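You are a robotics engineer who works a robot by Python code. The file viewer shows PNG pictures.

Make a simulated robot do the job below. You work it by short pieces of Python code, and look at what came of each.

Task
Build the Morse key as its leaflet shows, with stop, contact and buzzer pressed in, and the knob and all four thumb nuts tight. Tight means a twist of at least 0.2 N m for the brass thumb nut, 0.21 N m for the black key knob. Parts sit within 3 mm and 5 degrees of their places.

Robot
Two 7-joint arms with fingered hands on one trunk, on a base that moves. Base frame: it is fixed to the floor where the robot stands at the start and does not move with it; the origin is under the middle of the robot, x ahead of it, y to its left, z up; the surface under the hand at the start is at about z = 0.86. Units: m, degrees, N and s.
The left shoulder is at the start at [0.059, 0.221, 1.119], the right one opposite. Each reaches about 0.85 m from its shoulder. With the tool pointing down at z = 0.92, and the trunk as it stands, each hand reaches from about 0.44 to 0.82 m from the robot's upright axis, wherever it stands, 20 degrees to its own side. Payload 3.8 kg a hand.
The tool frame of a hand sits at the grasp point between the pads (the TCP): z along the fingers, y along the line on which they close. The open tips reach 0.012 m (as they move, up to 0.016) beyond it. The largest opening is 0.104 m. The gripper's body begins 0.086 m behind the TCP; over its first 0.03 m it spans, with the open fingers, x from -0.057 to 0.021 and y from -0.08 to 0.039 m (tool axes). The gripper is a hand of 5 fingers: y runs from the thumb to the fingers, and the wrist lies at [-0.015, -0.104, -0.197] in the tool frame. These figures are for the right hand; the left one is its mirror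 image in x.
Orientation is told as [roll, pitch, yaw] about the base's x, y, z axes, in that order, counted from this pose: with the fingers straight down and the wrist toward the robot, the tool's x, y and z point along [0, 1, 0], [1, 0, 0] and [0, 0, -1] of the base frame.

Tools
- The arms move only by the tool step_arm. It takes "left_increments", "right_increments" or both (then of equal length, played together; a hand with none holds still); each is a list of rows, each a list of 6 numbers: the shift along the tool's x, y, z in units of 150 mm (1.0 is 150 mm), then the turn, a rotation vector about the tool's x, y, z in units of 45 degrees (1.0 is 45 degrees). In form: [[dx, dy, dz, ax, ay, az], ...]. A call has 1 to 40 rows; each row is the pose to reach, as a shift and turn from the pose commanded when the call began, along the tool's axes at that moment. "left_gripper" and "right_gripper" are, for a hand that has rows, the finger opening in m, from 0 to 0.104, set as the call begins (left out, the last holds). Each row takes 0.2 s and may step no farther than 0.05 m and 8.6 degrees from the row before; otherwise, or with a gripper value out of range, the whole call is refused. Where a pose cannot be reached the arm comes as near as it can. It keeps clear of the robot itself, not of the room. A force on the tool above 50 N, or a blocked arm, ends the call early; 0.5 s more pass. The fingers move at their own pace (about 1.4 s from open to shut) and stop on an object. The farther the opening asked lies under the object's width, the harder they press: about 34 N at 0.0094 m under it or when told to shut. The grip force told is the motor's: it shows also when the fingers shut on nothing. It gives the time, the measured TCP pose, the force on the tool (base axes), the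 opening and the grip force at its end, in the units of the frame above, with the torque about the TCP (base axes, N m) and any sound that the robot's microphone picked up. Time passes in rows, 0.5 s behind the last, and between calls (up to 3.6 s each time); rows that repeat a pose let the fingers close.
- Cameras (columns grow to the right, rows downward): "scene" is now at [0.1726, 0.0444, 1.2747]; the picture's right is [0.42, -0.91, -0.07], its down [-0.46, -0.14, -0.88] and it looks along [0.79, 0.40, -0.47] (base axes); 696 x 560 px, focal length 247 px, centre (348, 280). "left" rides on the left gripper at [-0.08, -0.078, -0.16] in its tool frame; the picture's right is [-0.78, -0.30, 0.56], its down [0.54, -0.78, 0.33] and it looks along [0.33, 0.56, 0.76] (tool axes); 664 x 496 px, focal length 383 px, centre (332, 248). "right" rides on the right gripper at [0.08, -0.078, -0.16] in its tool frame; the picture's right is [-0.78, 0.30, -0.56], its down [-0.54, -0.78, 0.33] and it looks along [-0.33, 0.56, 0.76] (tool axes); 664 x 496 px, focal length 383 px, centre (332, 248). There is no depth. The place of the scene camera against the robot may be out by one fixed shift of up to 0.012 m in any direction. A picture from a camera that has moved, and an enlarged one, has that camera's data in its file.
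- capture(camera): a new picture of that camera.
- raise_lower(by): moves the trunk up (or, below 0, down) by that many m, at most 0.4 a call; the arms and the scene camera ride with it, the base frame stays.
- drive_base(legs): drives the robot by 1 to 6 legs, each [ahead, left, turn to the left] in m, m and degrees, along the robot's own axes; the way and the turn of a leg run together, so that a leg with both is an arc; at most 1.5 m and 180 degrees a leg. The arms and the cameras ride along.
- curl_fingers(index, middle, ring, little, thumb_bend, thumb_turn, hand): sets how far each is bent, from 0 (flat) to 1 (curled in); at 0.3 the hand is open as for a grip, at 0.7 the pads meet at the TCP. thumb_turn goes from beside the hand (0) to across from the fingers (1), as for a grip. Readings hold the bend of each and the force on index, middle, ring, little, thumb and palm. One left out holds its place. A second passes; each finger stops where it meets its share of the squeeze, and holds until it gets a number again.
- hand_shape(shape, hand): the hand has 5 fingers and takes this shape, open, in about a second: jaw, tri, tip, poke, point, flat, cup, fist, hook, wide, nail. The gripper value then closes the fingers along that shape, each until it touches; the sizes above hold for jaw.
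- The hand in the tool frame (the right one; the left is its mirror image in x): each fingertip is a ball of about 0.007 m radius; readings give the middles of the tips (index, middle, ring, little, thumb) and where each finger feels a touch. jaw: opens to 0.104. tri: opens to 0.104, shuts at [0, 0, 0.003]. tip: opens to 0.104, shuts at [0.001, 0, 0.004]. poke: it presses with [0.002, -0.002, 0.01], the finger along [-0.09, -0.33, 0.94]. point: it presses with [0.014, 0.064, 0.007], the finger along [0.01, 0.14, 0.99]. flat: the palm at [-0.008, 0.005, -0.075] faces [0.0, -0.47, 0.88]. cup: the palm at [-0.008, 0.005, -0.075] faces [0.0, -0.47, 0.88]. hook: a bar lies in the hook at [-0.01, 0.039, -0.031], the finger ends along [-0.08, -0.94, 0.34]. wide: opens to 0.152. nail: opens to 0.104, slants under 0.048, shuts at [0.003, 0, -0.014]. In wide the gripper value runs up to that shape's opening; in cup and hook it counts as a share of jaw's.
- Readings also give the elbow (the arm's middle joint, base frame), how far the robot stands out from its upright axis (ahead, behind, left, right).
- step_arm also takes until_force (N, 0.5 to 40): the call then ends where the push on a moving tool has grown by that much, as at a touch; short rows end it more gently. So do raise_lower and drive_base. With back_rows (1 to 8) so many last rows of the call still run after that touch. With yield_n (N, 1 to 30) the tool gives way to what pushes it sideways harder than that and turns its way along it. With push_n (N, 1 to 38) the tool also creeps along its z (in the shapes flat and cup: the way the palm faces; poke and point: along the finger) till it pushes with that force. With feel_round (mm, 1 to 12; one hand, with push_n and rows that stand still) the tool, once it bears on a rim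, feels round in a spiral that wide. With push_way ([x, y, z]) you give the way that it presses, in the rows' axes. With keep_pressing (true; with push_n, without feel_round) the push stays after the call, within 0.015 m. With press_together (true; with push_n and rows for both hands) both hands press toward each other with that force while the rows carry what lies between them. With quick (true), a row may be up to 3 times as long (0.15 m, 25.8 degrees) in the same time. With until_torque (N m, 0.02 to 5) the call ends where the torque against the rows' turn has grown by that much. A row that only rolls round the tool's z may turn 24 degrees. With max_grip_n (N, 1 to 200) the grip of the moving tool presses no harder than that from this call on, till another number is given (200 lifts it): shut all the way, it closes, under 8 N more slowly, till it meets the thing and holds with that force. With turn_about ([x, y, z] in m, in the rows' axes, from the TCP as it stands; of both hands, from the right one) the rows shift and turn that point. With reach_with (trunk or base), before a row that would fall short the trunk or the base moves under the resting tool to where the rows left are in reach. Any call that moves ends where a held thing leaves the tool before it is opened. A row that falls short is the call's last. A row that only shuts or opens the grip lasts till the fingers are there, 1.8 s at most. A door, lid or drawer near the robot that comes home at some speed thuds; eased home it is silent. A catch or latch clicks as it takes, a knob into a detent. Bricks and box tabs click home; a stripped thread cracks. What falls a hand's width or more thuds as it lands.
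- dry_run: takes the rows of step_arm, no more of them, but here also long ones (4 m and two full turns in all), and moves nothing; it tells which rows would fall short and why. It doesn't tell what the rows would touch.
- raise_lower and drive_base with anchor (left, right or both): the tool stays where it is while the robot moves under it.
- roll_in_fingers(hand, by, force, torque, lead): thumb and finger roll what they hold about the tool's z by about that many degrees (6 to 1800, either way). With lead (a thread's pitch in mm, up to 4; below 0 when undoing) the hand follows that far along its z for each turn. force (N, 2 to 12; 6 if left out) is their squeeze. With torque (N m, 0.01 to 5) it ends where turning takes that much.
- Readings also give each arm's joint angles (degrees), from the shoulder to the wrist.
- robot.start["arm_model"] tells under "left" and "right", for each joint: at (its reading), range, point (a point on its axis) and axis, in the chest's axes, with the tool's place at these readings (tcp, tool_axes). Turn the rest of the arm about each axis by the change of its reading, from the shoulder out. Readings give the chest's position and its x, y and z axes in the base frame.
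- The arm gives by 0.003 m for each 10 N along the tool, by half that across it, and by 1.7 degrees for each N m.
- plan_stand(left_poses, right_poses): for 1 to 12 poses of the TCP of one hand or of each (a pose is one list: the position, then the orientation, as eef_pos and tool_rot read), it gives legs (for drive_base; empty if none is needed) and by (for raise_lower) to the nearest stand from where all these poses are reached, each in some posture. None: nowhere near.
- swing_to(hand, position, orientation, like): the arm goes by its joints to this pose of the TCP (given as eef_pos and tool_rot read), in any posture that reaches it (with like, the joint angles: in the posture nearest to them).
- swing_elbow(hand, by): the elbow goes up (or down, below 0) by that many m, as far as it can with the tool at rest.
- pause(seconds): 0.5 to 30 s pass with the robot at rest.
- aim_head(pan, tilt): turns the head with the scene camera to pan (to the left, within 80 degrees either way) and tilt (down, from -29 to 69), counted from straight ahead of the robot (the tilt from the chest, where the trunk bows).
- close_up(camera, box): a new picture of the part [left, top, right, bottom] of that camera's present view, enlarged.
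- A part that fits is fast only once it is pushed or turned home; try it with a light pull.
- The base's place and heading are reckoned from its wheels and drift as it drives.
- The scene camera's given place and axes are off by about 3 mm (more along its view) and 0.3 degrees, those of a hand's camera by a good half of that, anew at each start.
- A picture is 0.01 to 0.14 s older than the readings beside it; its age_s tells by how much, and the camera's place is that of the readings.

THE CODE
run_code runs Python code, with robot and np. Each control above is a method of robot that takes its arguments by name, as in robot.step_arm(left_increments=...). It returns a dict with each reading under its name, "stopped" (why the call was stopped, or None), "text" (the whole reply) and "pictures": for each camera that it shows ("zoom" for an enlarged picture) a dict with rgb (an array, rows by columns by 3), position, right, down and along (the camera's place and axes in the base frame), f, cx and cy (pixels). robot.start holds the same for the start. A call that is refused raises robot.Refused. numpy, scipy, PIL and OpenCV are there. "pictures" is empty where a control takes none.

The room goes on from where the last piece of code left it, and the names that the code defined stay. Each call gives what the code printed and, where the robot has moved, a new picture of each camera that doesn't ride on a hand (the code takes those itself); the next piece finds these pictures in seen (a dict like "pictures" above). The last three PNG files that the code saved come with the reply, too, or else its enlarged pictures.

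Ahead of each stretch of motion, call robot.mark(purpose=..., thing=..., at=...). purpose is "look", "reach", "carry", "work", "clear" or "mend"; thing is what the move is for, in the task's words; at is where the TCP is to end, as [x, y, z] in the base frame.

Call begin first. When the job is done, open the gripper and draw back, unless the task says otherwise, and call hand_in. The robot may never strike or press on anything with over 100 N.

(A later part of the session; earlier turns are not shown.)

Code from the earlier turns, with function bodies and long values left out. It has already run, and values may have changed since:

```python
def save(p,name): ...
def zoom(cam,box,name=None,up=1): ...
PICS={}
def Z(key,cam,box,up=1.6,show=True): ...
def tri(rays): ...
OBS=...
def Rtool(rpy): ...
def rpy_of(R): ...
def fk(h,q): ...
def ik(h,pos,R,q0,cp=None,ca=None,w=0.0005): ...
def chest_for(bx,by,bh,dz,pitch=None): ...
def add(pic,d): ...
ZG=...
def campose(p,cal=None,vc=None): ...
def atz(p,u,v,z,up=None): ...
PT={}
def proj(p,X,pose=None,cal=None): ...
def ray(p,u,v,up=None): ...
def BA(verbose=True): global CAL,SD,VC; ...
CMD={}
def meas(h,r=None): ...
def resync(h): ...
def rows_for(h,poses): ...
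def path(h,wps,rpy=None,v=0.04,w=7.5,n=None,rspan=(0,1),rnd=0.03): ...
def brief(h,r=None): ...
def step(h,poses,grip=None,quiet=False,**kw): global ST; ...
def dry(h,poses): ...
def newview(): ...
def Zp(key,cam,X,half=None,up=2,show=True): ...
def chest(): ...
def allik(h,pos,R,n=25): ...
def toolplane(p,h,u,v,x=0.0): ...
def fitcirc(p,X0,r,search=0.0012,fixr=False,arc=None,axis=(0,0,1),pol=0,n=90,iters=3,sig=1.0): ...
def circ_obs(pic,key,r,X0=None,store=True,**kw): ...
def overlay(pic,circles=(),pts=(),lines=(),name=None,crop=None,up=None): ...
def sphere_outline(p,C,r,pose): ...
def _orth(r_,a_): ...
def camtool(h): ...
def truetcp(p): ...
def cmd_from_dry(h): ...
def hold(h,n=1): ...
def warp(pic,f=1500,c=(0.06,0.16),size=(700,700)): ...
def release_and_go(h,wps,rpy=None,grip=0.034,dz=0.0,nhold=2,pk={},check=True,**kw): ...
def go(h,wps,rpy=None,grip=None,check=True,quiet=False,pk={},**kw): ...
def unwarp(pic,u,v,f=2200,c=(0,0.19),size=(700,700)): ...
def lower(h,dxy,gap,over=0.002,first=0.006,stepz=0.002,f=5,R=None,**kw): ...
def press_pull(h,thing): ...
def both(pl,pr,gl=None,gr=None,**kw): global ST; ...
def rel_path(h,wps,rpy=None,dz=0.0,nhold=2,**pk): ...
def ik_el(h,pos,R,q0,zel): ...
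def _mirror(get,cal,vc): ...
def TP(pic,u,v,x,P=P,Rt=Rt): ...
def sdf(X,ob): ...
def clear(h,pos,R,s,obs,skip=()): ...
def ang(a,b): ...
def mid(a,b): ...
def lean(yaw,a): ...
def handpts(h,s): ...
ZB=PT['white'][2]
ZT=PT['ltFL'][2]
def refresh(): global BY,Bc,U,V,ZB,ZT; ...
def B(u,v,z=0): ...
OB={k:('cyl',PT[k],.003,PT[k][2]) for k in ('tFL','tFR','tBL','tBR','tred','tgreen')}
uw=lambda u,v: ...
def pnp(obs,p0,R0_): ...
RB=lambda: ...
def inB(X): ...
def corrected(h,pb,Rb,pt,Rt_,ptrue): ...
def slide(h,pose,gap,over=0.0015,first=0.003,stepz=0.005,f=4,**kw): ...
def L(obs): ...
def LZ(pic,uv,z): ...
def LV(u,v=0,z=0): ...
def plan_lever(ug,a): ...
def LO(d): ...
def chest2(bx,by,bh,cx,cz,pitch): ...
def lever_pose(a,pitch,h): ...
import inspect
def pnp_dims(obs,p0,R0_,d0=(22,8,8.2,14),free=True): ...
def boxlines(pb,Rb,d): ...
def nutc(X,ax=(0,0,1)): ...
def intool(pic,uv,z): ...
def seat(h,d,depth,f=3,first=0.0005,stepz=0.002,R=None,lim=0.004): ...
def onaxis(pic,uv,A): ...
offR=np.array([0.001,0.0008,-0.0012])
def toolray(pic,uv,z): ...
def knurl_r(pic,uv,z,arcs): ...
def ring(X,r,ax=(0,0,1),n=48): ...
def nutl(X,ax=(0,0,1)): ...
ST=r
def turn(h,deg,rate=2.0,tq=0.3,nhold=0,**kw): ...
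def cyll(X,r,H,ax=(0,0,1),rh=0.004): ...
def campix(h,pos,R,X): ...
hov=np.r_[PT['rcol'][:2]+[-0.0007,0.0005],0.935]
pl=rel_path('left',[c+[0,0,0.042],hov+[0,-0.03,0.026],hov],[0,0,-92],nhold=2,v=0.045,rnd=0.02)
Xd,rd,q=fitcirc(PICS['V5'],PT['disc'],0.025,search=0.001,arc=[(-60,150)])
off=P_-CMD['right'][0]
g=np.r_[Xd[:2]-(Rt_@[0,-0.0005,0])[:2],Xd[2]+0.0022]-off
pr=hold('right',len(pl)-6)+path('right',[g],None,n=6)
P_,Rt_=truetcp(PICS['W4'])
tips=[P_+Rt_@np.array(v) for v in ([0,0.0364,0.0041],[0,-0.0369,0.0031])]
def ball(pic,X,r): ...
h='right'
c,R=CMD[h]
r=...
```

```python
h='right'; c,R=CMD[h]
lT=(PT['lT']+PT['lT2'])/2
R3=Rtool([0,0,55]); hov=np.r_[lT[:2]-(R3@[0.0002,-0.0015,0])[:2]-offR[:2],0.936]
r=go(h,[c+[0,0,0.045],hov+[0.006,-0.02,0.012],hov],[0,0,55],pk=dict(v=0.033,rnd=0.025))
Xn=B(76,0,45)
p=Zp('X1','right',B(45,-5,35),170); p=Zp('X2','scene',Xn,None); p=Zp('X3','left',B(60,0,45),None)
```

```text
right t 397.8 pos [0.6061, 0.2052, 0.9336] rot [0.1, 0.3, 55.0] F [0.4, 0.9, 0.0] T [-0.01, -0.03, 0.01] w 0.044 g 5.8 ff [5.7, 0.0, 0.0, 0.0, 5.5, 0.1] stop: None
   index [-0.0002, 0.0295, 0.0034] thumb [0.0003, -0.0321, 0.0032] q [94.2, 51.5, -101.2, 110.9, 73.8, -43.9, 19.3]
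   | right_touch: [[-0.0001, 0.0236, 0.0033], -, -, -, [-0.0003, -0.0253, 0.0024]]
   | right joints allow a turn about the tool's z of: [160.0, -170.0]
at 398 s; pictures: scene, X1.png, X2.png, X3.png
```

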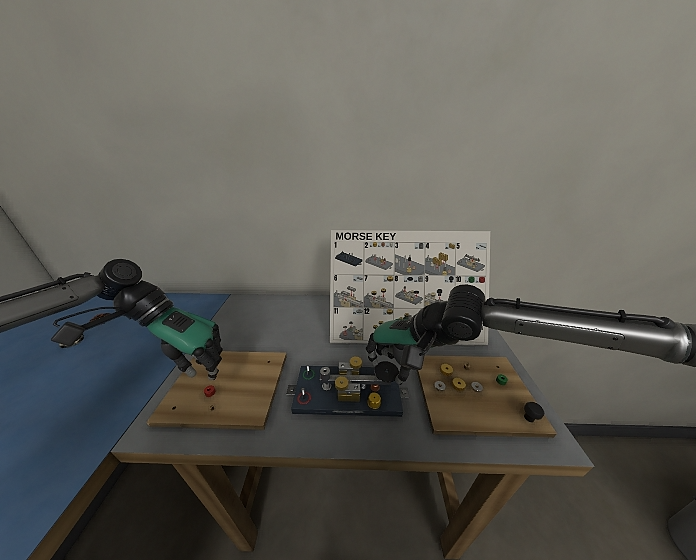

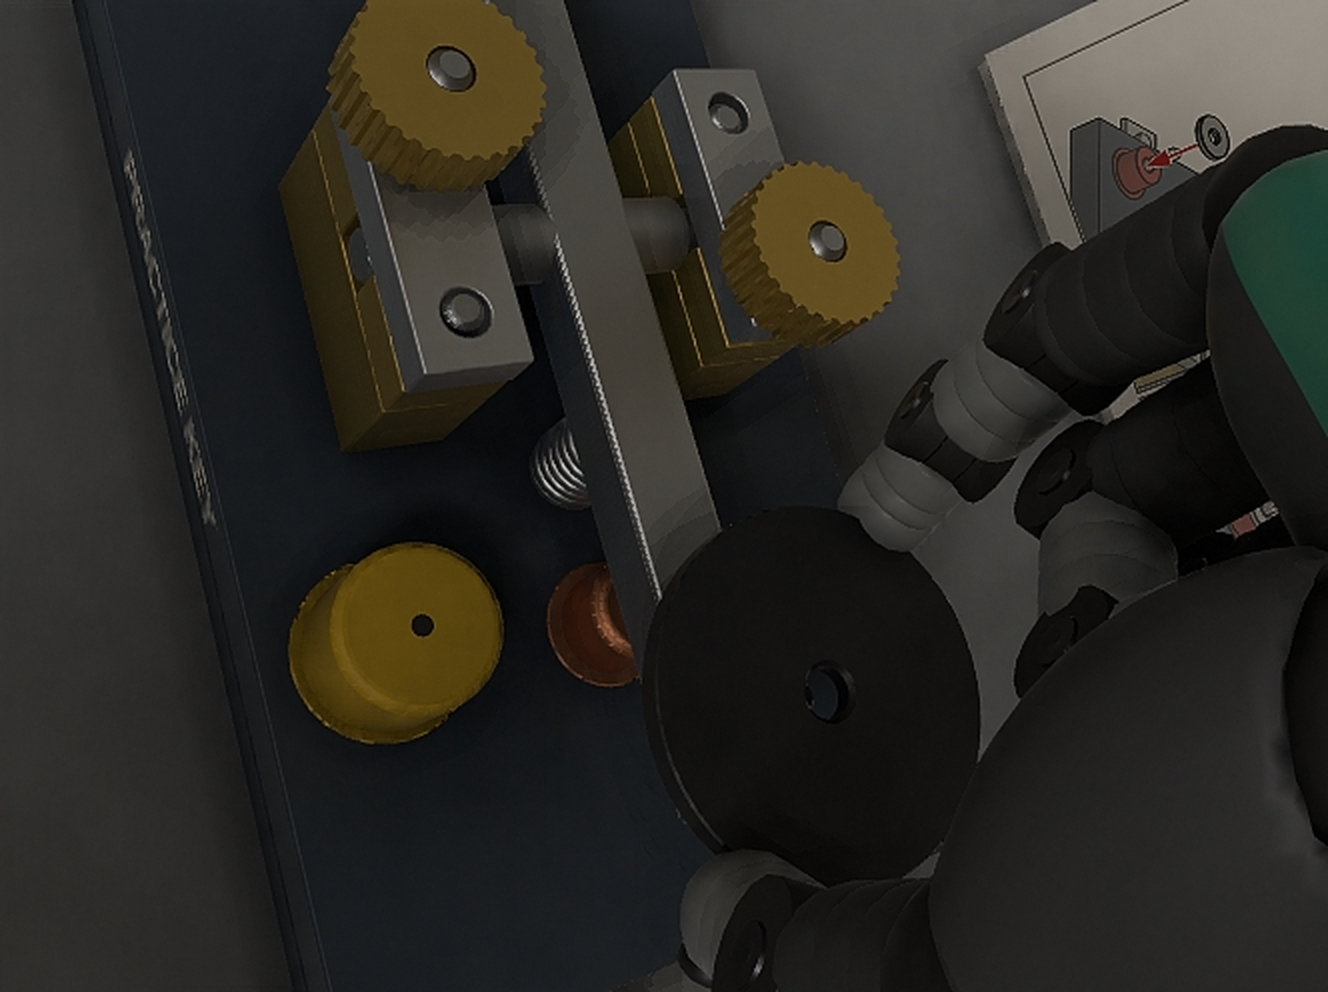

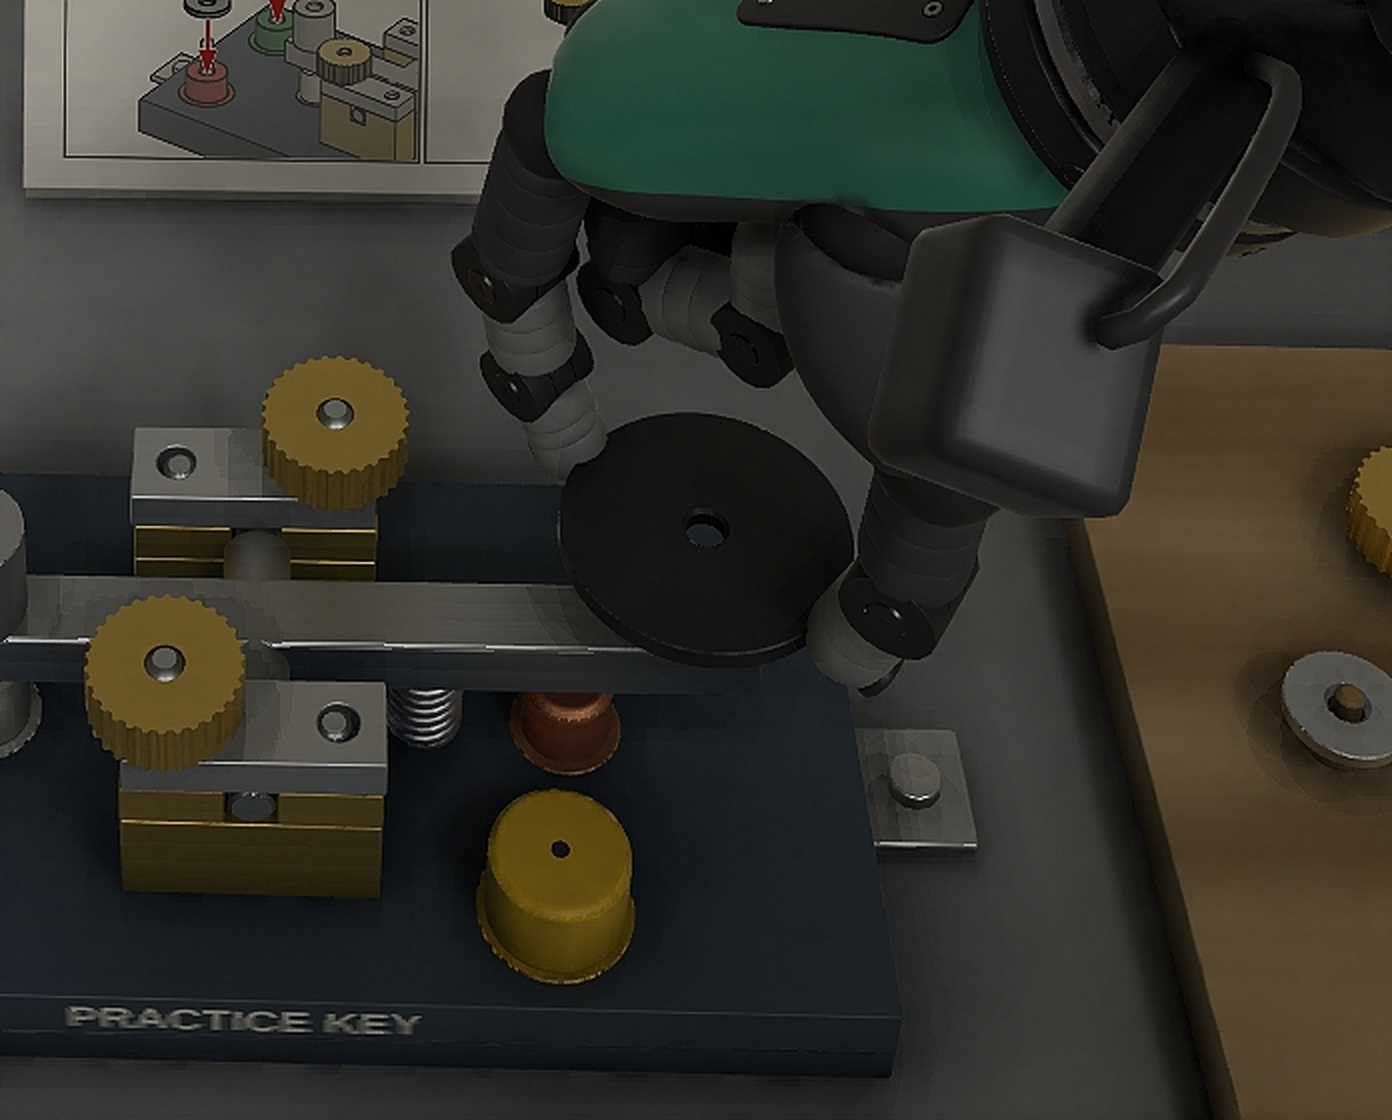

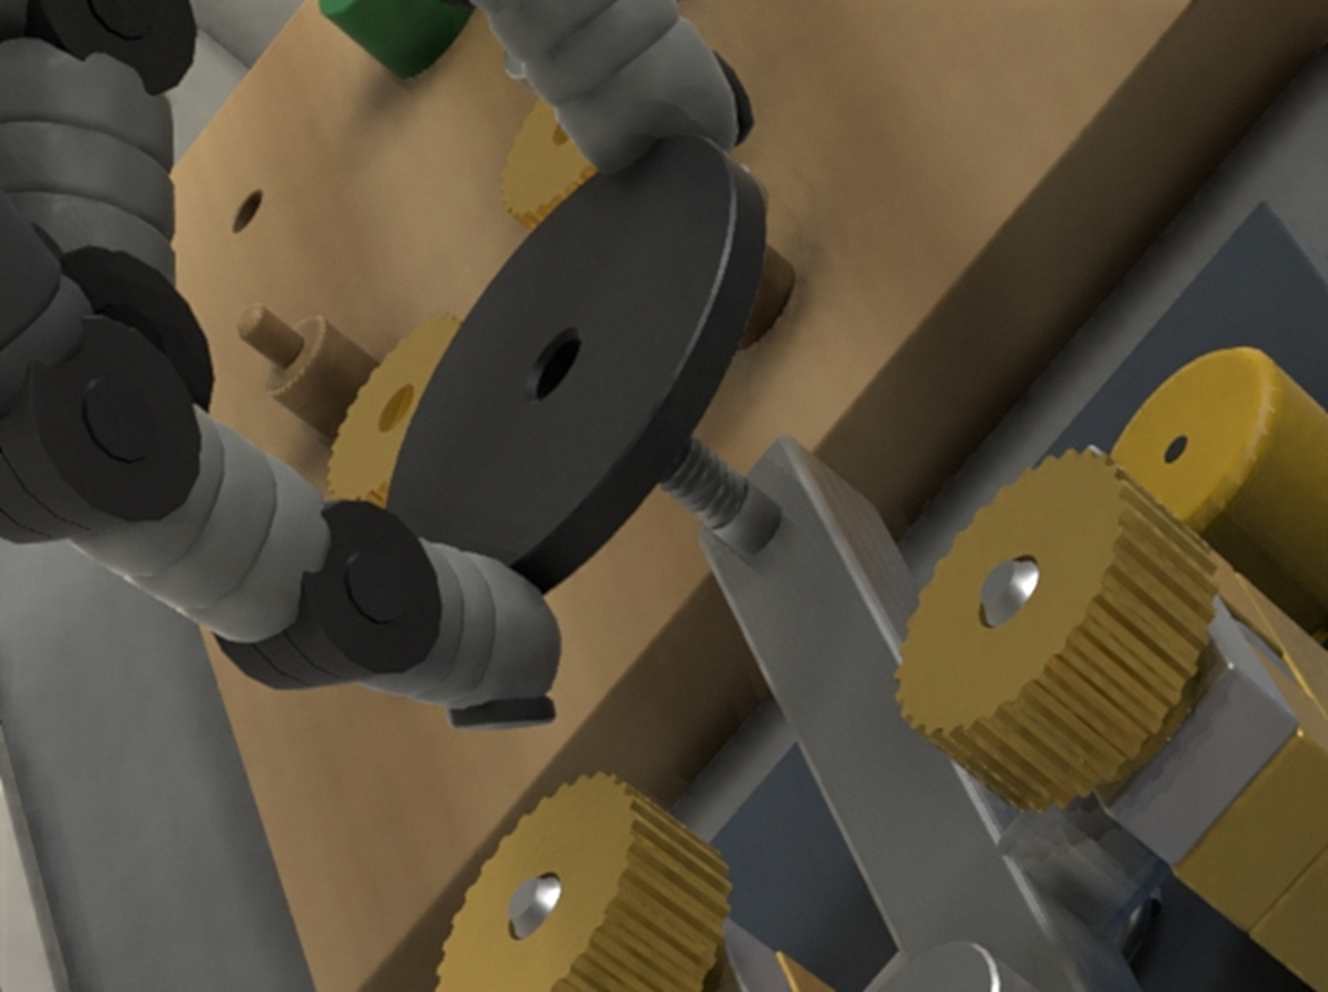

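```python
add('X1',dict(tFL=(452,65),tBR=(830,239),tFR=(465,311),tBL=(727,114),buzz2=(422,625),d1=(830,691)))
add('X2',dict(tFL=(165,660),tBR=(335,410),tFR=(337,724),tBL=(178,465),buzz2=(560,849),cFR=(900,1018),d1=(706,526)))
add('X3',dict(tFL=(1000,588),tBR=(527,903),buzz2=(1176,449),cFR=(1263,201),d1=(553,364)))
PT['d1']=B(76,0,54)
BA(False); refresh()
P_,Rt_=truetcp(PICS['X1']); print('d1',inB(PT['d1']),'in tool',Rt_.T@(PT['d1']-P_),'off',P_-CMD['right'][0],inB(PT['lT']),inB(PT['lT2']))
def stud(A,z0,z1,r=0.003): return [ring(np.r_[A[:2],z],r) for z in (z0,z1)]
overlay('X3',lines=cyll(PT['d1'],0.025,0.0035,rh=0.0038)+stud(PT['lT2'],ZB+0.029,ZB+0.033),crop=(360*2,110*2,860*2,640*2),up=4)
overlay('X2',lines=cyll(PT['d1'],0.025,0.0035,rh=0.0038),crop=(530*2,390*2,900*2,700*2),up=4)
overlay('X1',lines=cyll(PT['d1'],0.025,0.0035,rh=0.0038)+stud(PT['lT2'],PT['lT2'][2],PT['lT2'][2],0.002),crop=(620*2,480*2,1020*2,920*2),up=4)
```

```text
d1 [77.03  0.52 52.93] in tool [ 0.0004 -0.0019  0.0022] off [ 0.0018  0.0003 -0.003 ] [76.25 -0.08 46.06] [76.38  0.51 45.29]
at 398 s; pictures: X3_o.png, X2_o.png, X1_o.png
```

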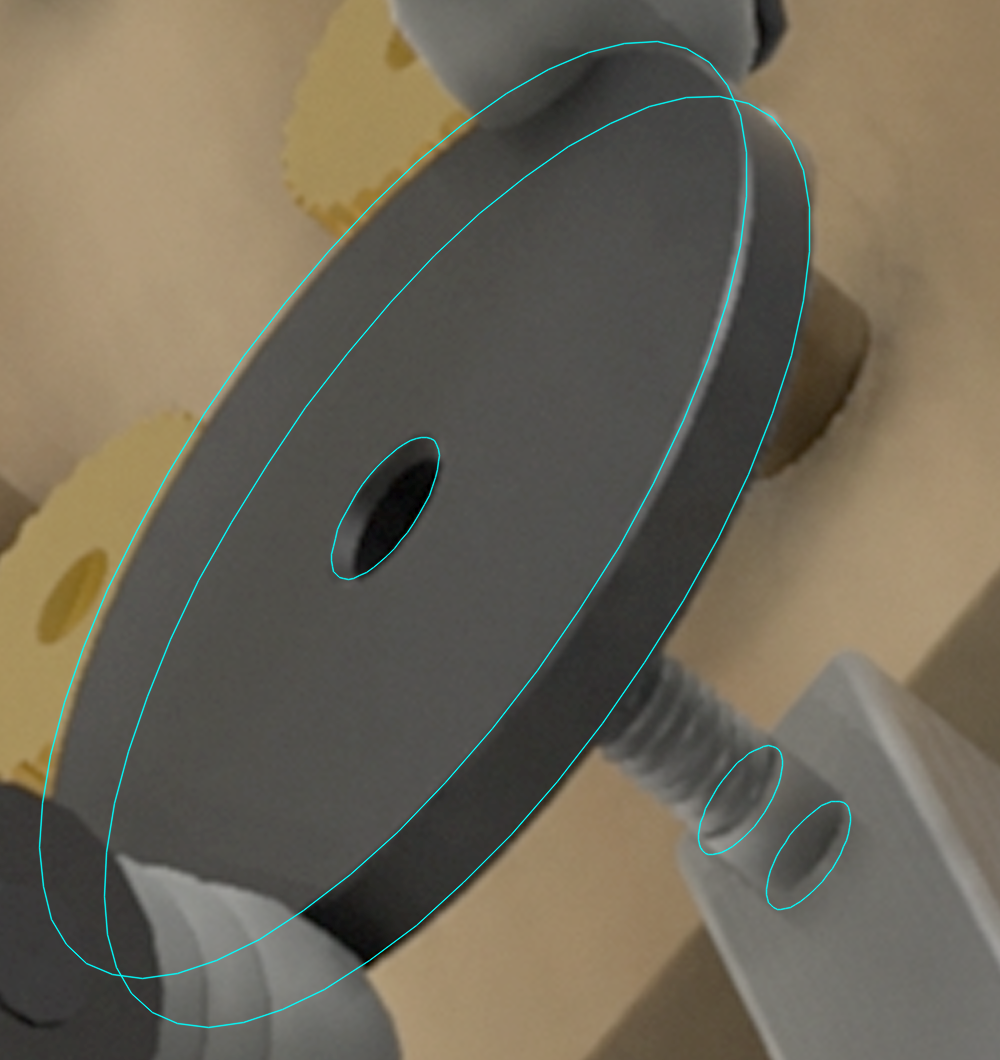

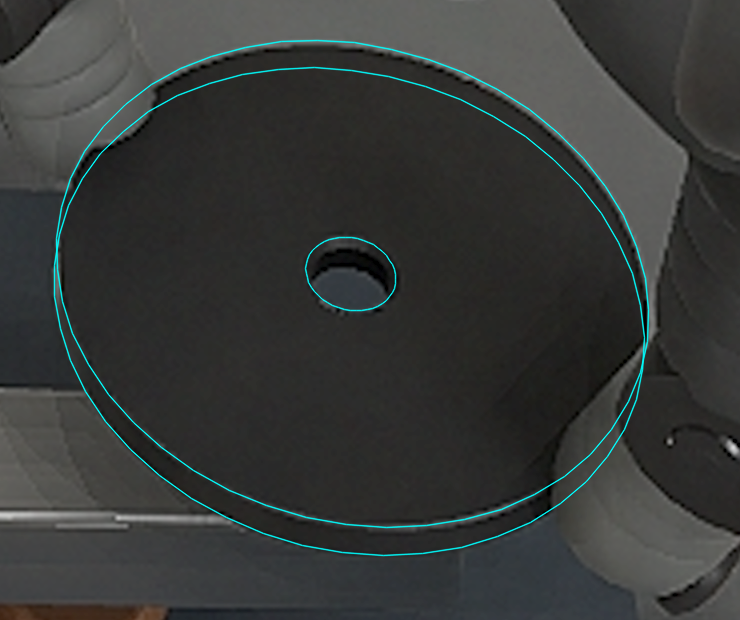

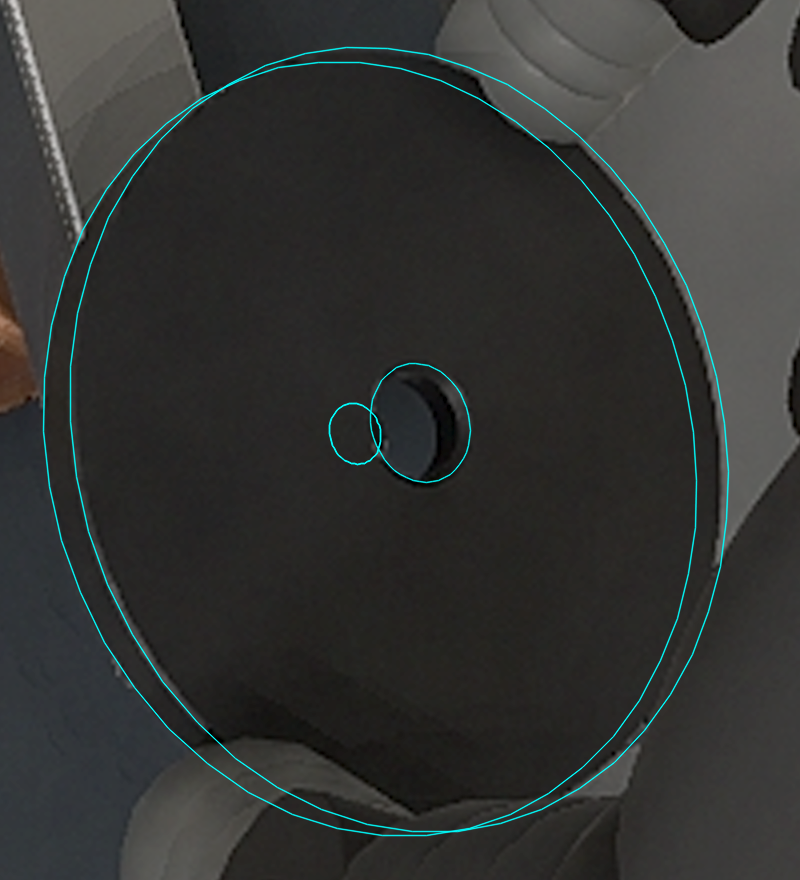

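```python
del OBS['d1']
d=B(76.33,0.3,0)-PT['d1']
r=seat('right',d,0.0208,f=2,first=0.001,stepz=0.004)
p=Zp('X4','right',B(45,-5,35),170); p=Zp('X5','left',B(60,0,45),None); p=Zp('X6','scene',PT['knob'],None)
```

```text
right t 399.4 pos [0.6079, 0.2048, 0.9122] rot [0.1, 0.3, 54.9] F [-0.3, -0.4, 0.1] T [0.0, -0.01, 0.01] w 0.0437 g 6.1 ff [5.5, 0.1, 0.0, 0.1, 5.7, 0.1] stop: None
   index [-0.0002, 0.0295, 0.0034] thumb [0.0003, -0.0321, 0.0032] q [92.0, 50.7, -101.8, 109.9, 71.2, -42.1, 20.2]
   | right_touch: [[0.0001, 0.0242, 0.0041], -, -, -, [0.0001, -0.0248, 0.0024]]
   | right joints allow a turn about the tool's z of: [150.0, -170.0]
cmd [0.6054 0.2052 0.9152] went down mm 20.8
at 400 s; pictures: scene, X4.png, X5.png, X6.png
```

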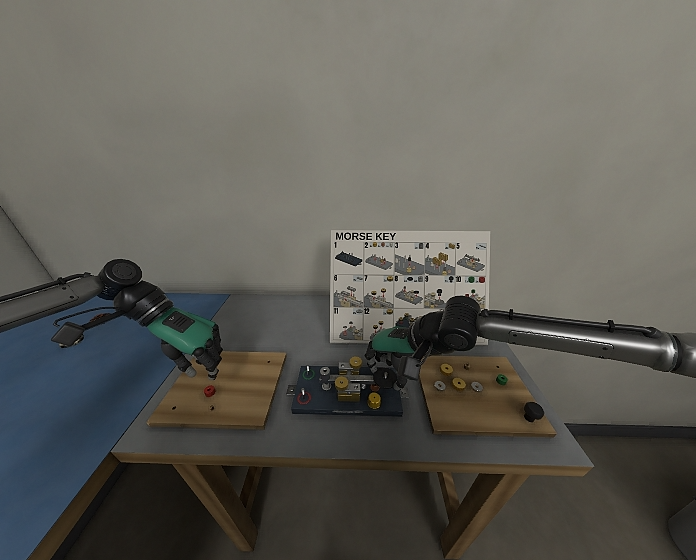

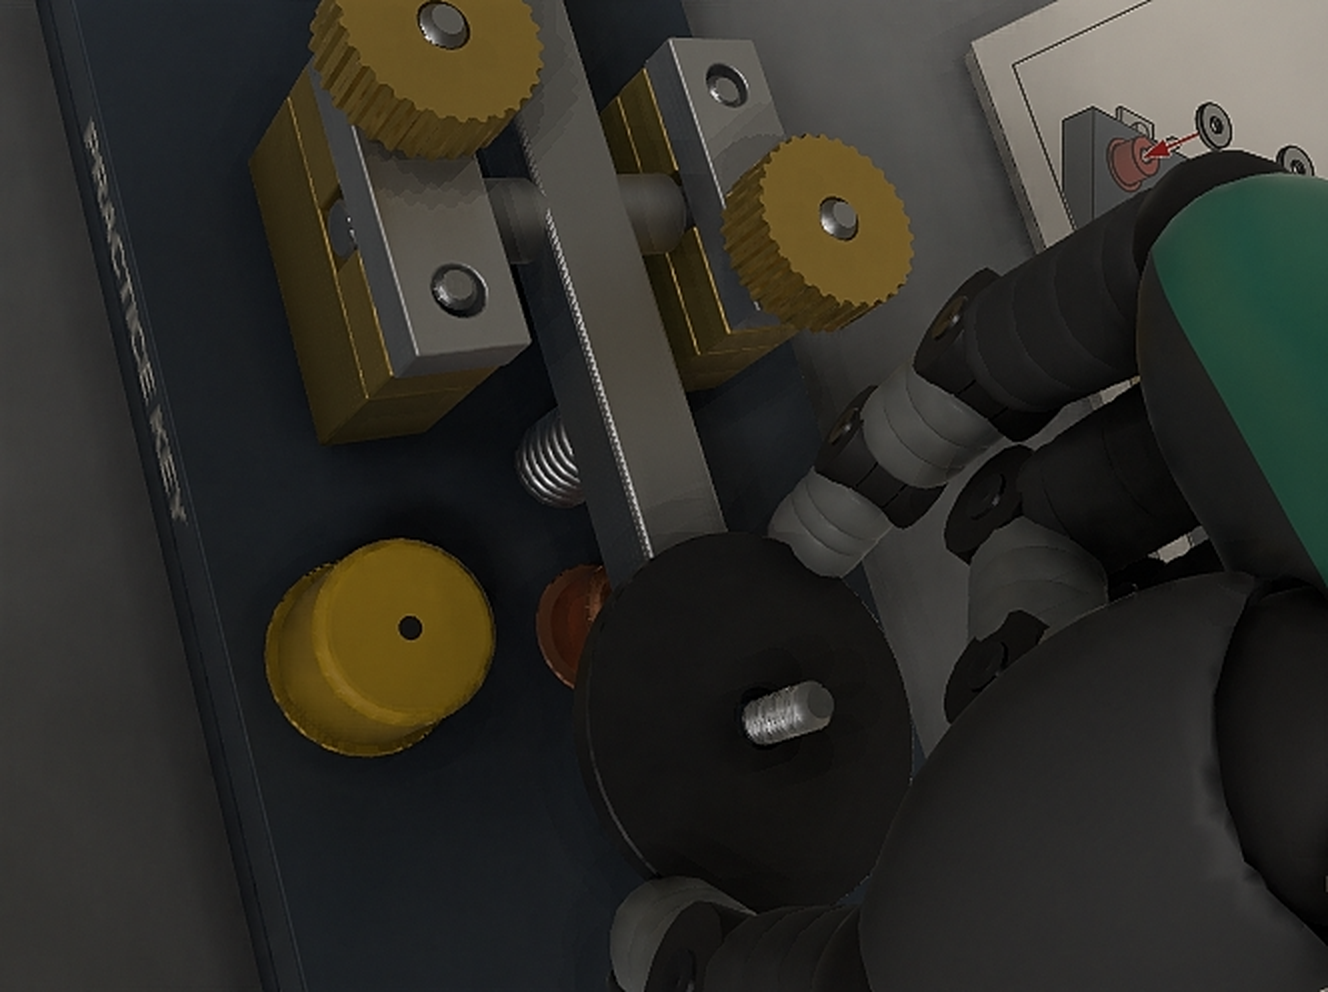

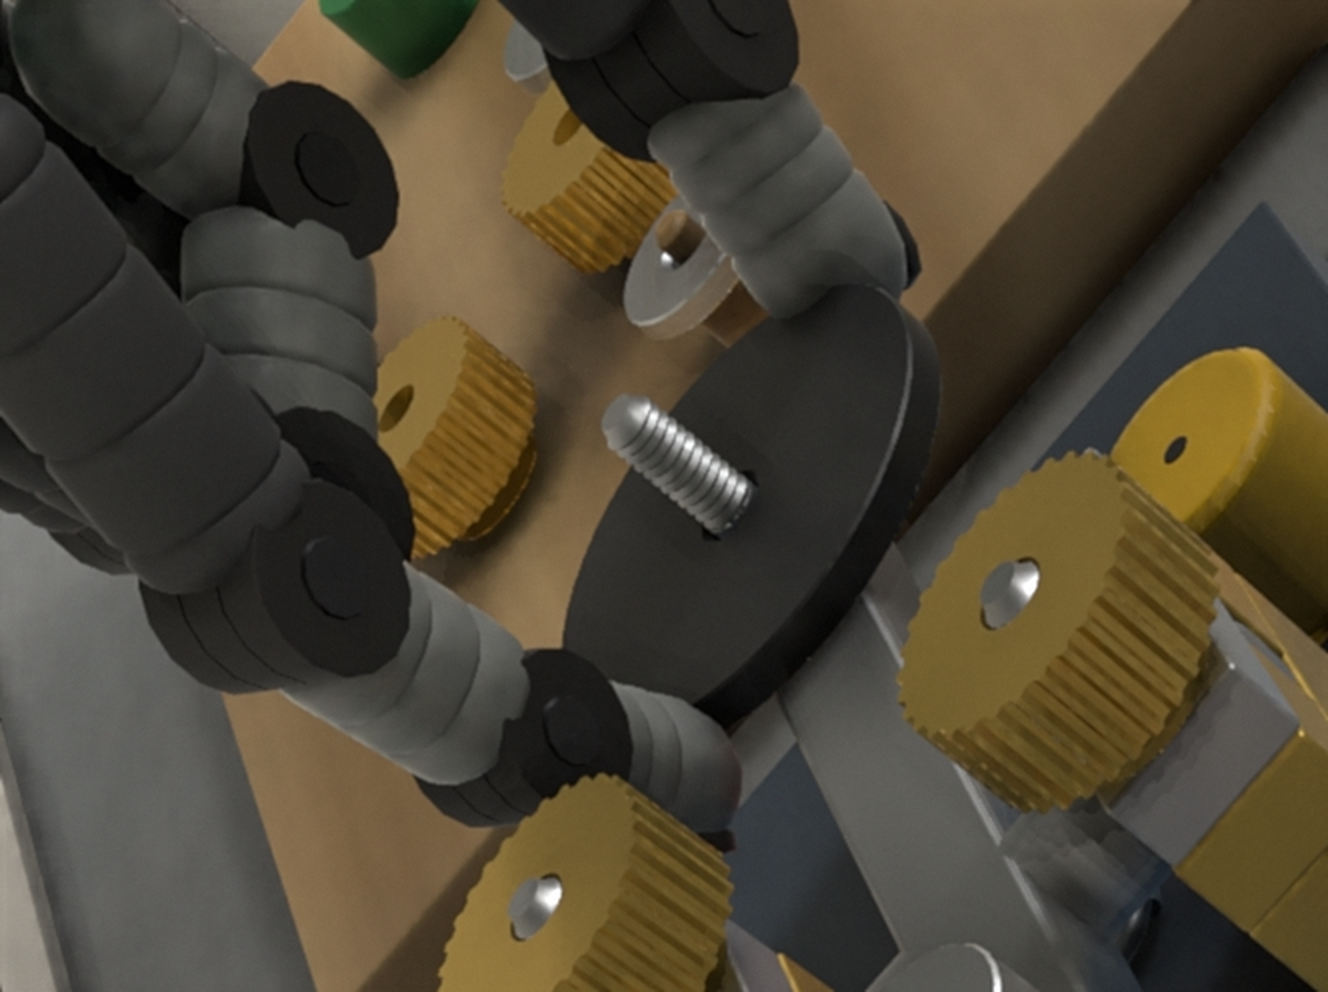

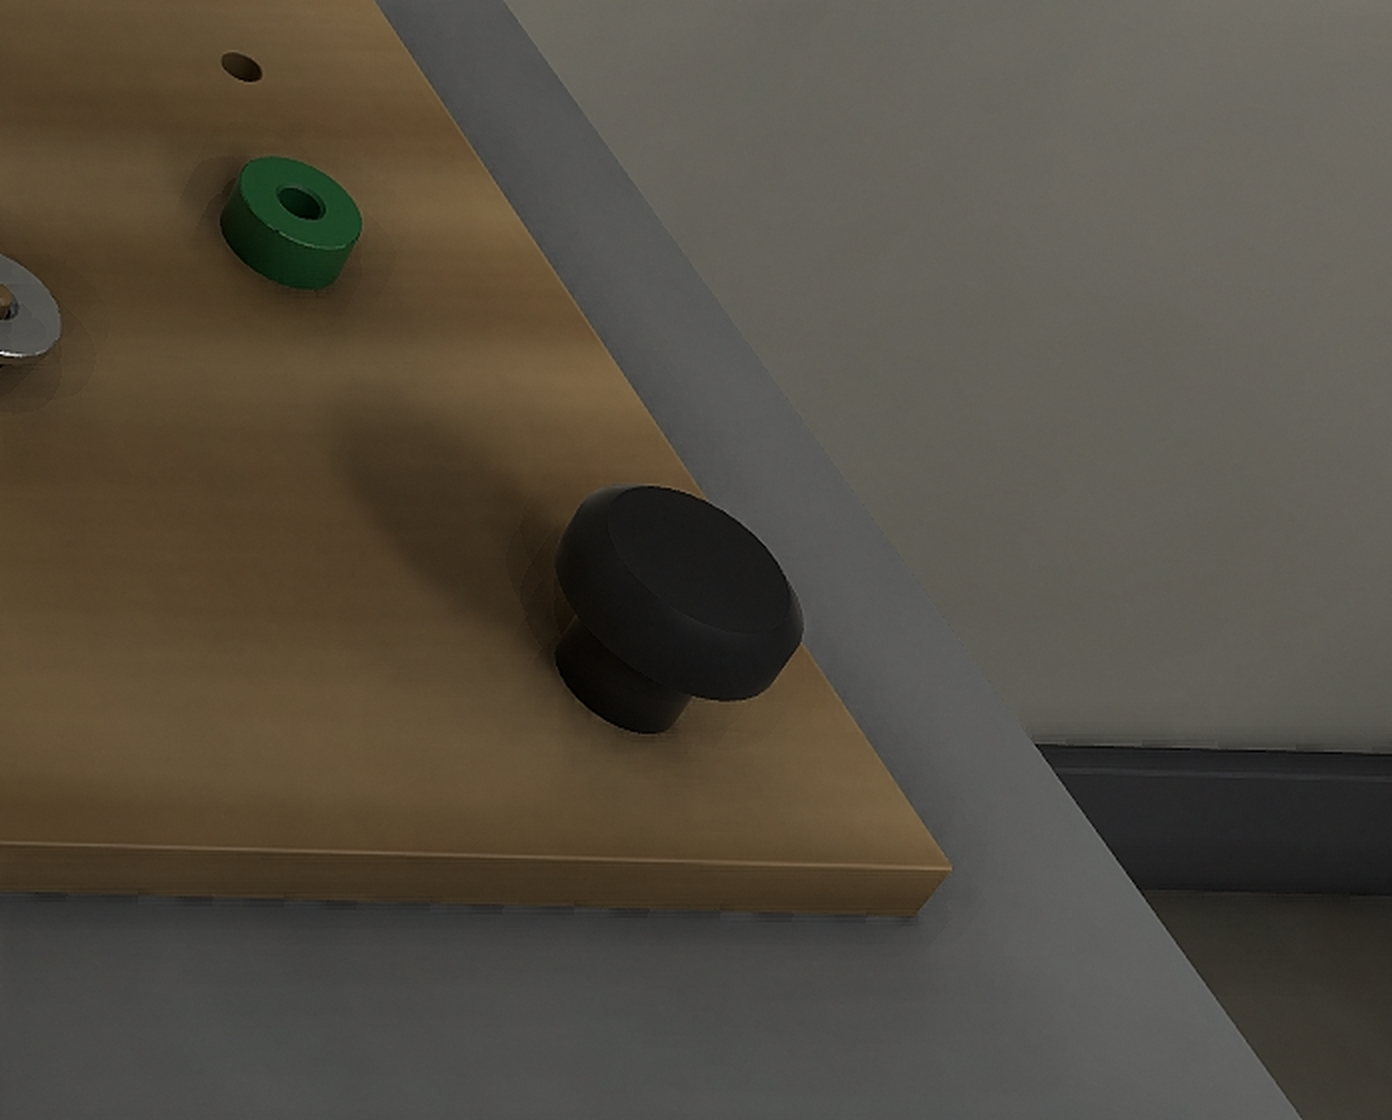

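```python
h='right'; c,R=CMD[h]
OB['disc']=('cyl',PT['lT2'],0.025,ZB+0.0325)
add('X4',dict(tFL=(447,19),tBR=(842,215),tFR=(459,288),tBL=(728,86),buzz2=(410,627),lT2=(819,703)))
add('X5',dict(tFL=(1000,590),tBR=(527,904),buzz2=(1176,449),cFR=(1264,202),lT2=(619,419)))
add('X6',dict(gcol=(301,202),knob=(700,559)))
BA(False); refresh(); print(inB(PT['lT2']),PT['knob'])
hov=np.r_[PT['knob'][:2]-[0.001,0.0003],0.937]
robot.mark(purpose="reach",thing="black key knob",at=[float(x) for x in hov-[0,0,0.033]])
r=release_and_go(h,[c+[0,0,0.05],np.r_[hov[:2]+[0,0.02],0.968],hov],[0,0,65],grip=0.055,pk=dict(v=0.042,rnd=0.025))
p=Zp('Y1','right',PT['knob']-[0,0,0.01],130); p=Zp('Y2','left',PT['knob']-[0,0,0.01],None)
```

```text
[76.29  0.33 45.7 ] [ 0.5816 -0.0741  0.908 ]
right t 404.1 pos [0.582, -0.0736, 0.9364] rot [-0.2, 0.3, 64.6] F [0.0, 0.5, -0.6] T [0.02, 0.0, 0.01] w 0.0548 g 0.2 ff [0.0, 0.0, 0.0, 0.0, 0.0, 0.0] stop: None
   index [0.0004, 0.0345, 0.0046] thumb [-0.0001, -0.0354, 0.0021] q [88.2, 91.2, -94.9, 108.0, 114.6, -52.2, -51.0]
   | right joints allow a turn about the tool's z of: [180.0, -150.0]
at 404 s; pictures: scene, Y1.png, Y2.png
```

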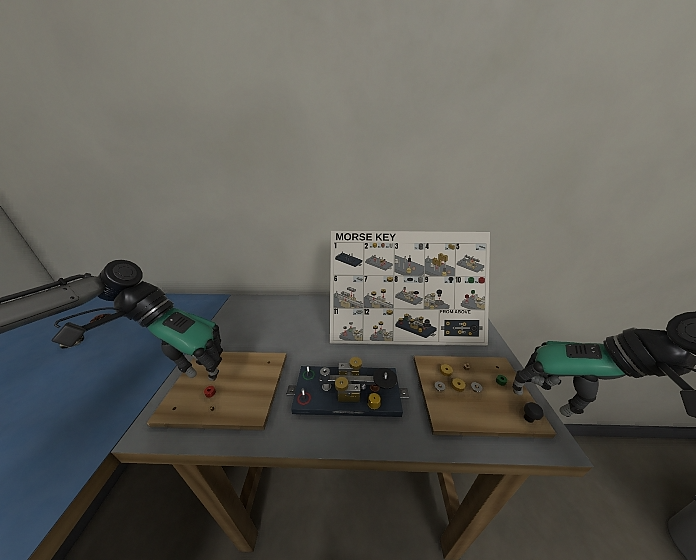

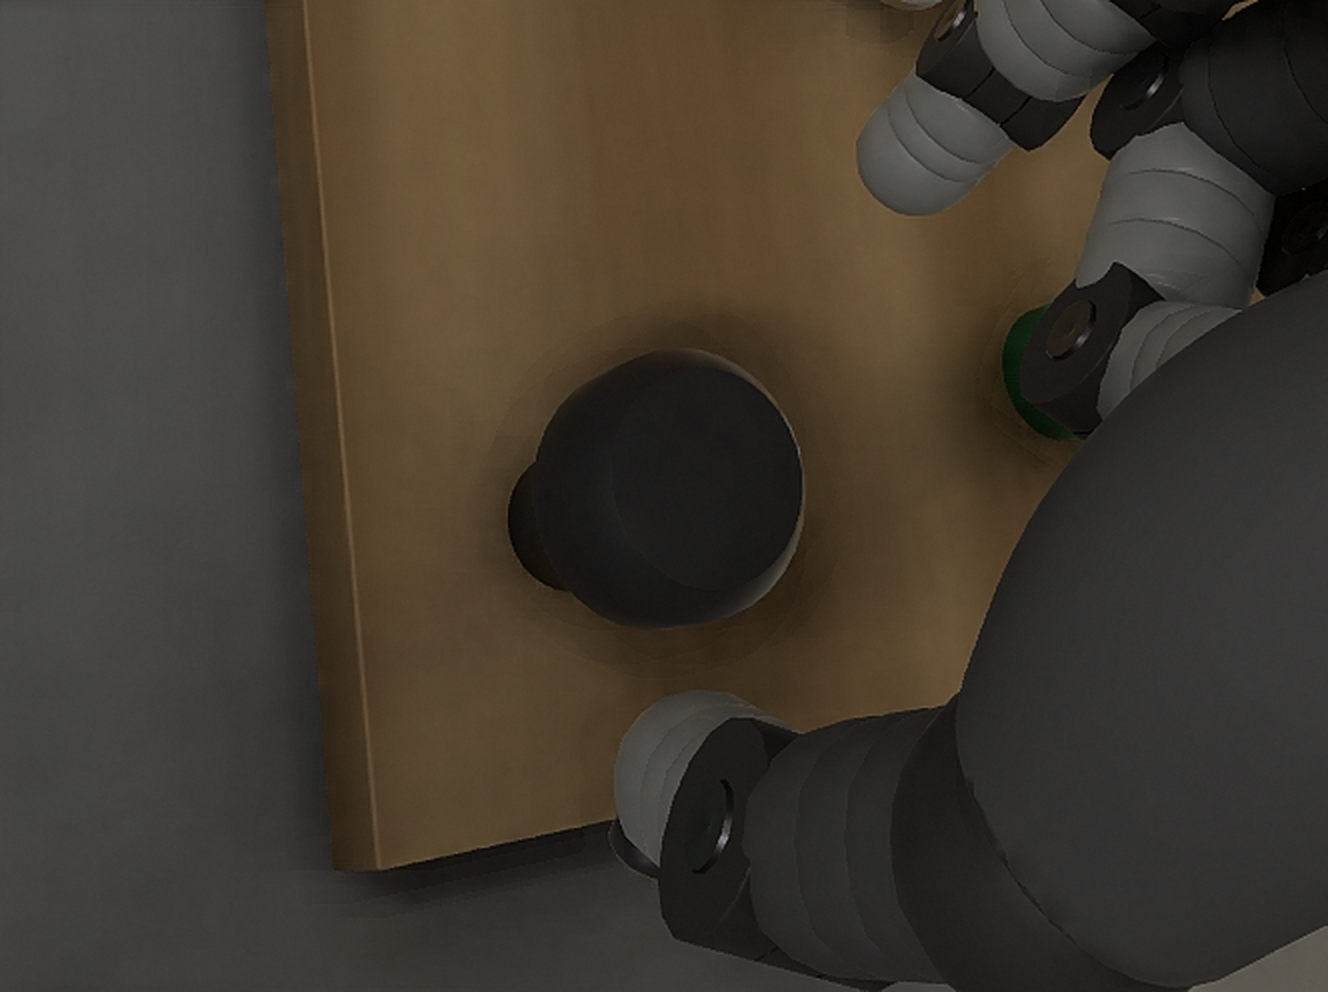

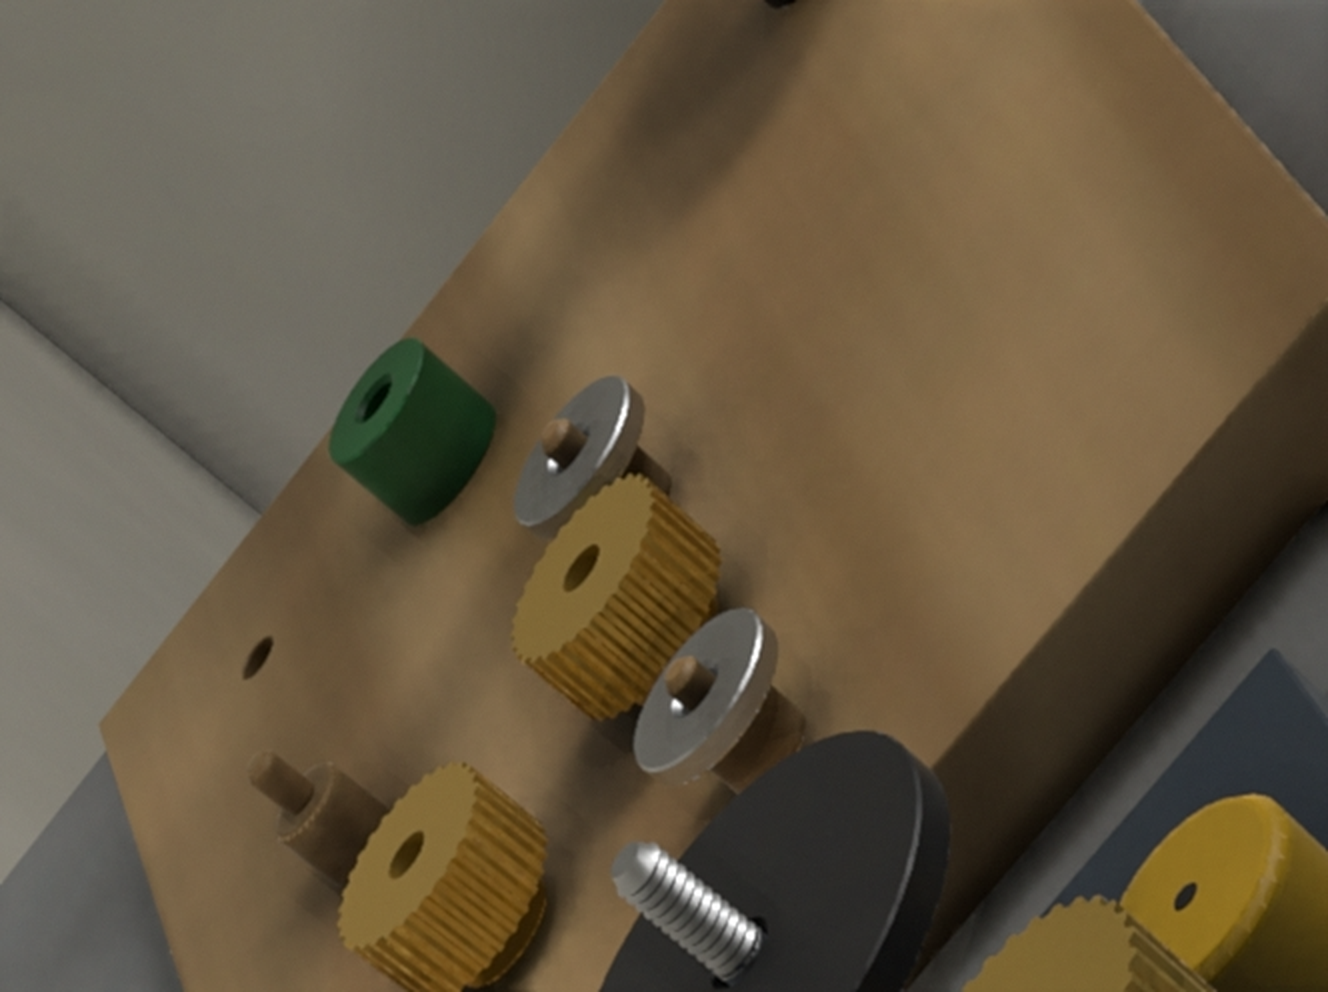

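```python
add('Y1',dict(knob=(706,480),rtFR=(380,868))); add('X6',dict(rtFR=(951,869))); PT['rtFR']=atz(PICS['X6'],951,869,ZT); ZG['tray'].append('rtFR')
for k in ('s2_rt','s_rt'): OBS['knob'].pop(k,None)
BA(False); refresh(); K=PT['knob']; print(K,(K[2]-ZT)*1000)
def knobl(X,ax=(0,0,1),prof=((0.012,0),(0.015,0.004),(0.015,0.013),(0.008,0.032))):
    ax=np.array(ax,float); return [ring(X-ax*dz,r,ax) for r,dz in prof]
overlay('X6',lines=knobl(K),crop=(520*2,450*2,840*2,770*2),up=4)
overlay('Y1',lines=knobl(K),crop=(480*2,320*2,840*2,660*2),up=4)
```

```text
[ 0.5815 -0.0743  0.908 ] 34.00963761196385
at 404 s; pictures: X6_o.png, Y1_o.png
```

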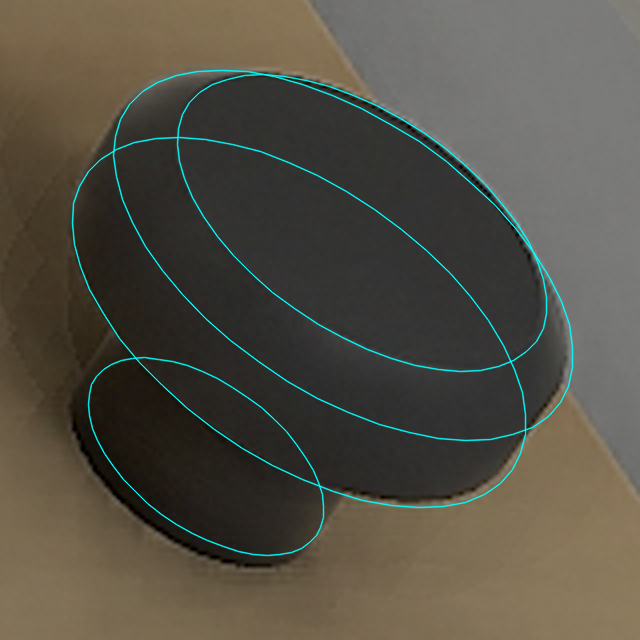

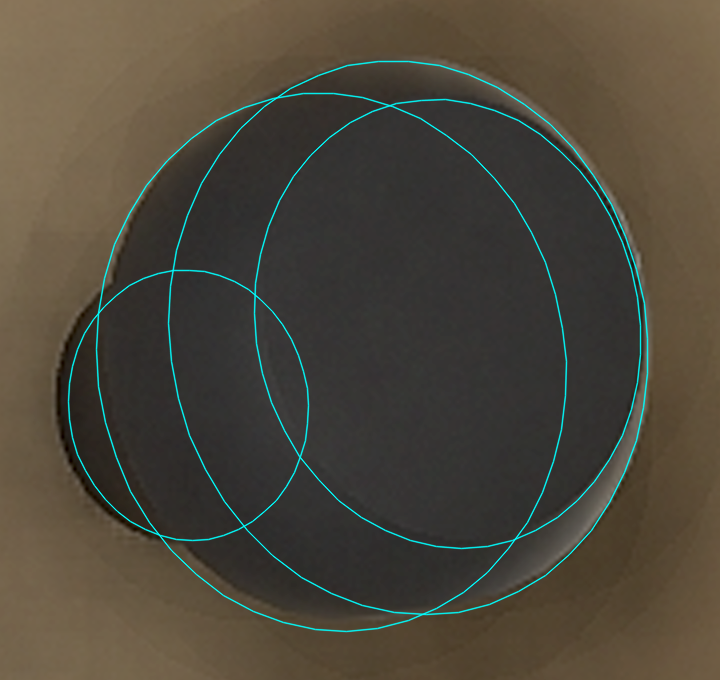

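```python
h='right'; c,R=CMD[h]
P_,Rt_=truetcp(PICS['Y1']); off=P_-c; print('off',off)
g=np.r_[K[:2]-(Rt_@[0.0002,-0.0015,0])[:2],K[2]-0.0045]-off; print(g-c)
assert np.linalg.norm((g-c)[:2])<0.005
r=go(h,[g],None,grip=0.039,pk=dict(n=6),quiet=True)
p=Zp('Y3','right',K,120)
add('Y3',{}) 
print(r['right_finger forces'],r['right_fingertips'][0],r['right_fingertips'][4])
overlay('Y3',lines=knobl(K),crop=(400,200,950,850))
```

```text
off [ 0.0012  0.0023 -0.0012]
[ 0.0005 -0.001  -0.0323]
[0.0, 0.1, 0.0, 0.0, 0.0, 0.1] [-0.0002, 0.0265, 0.004] [-0.0006, -0.0277, 0.0024]
at 406 s; pictures: scene, Y3.png, Y3_o.png
```

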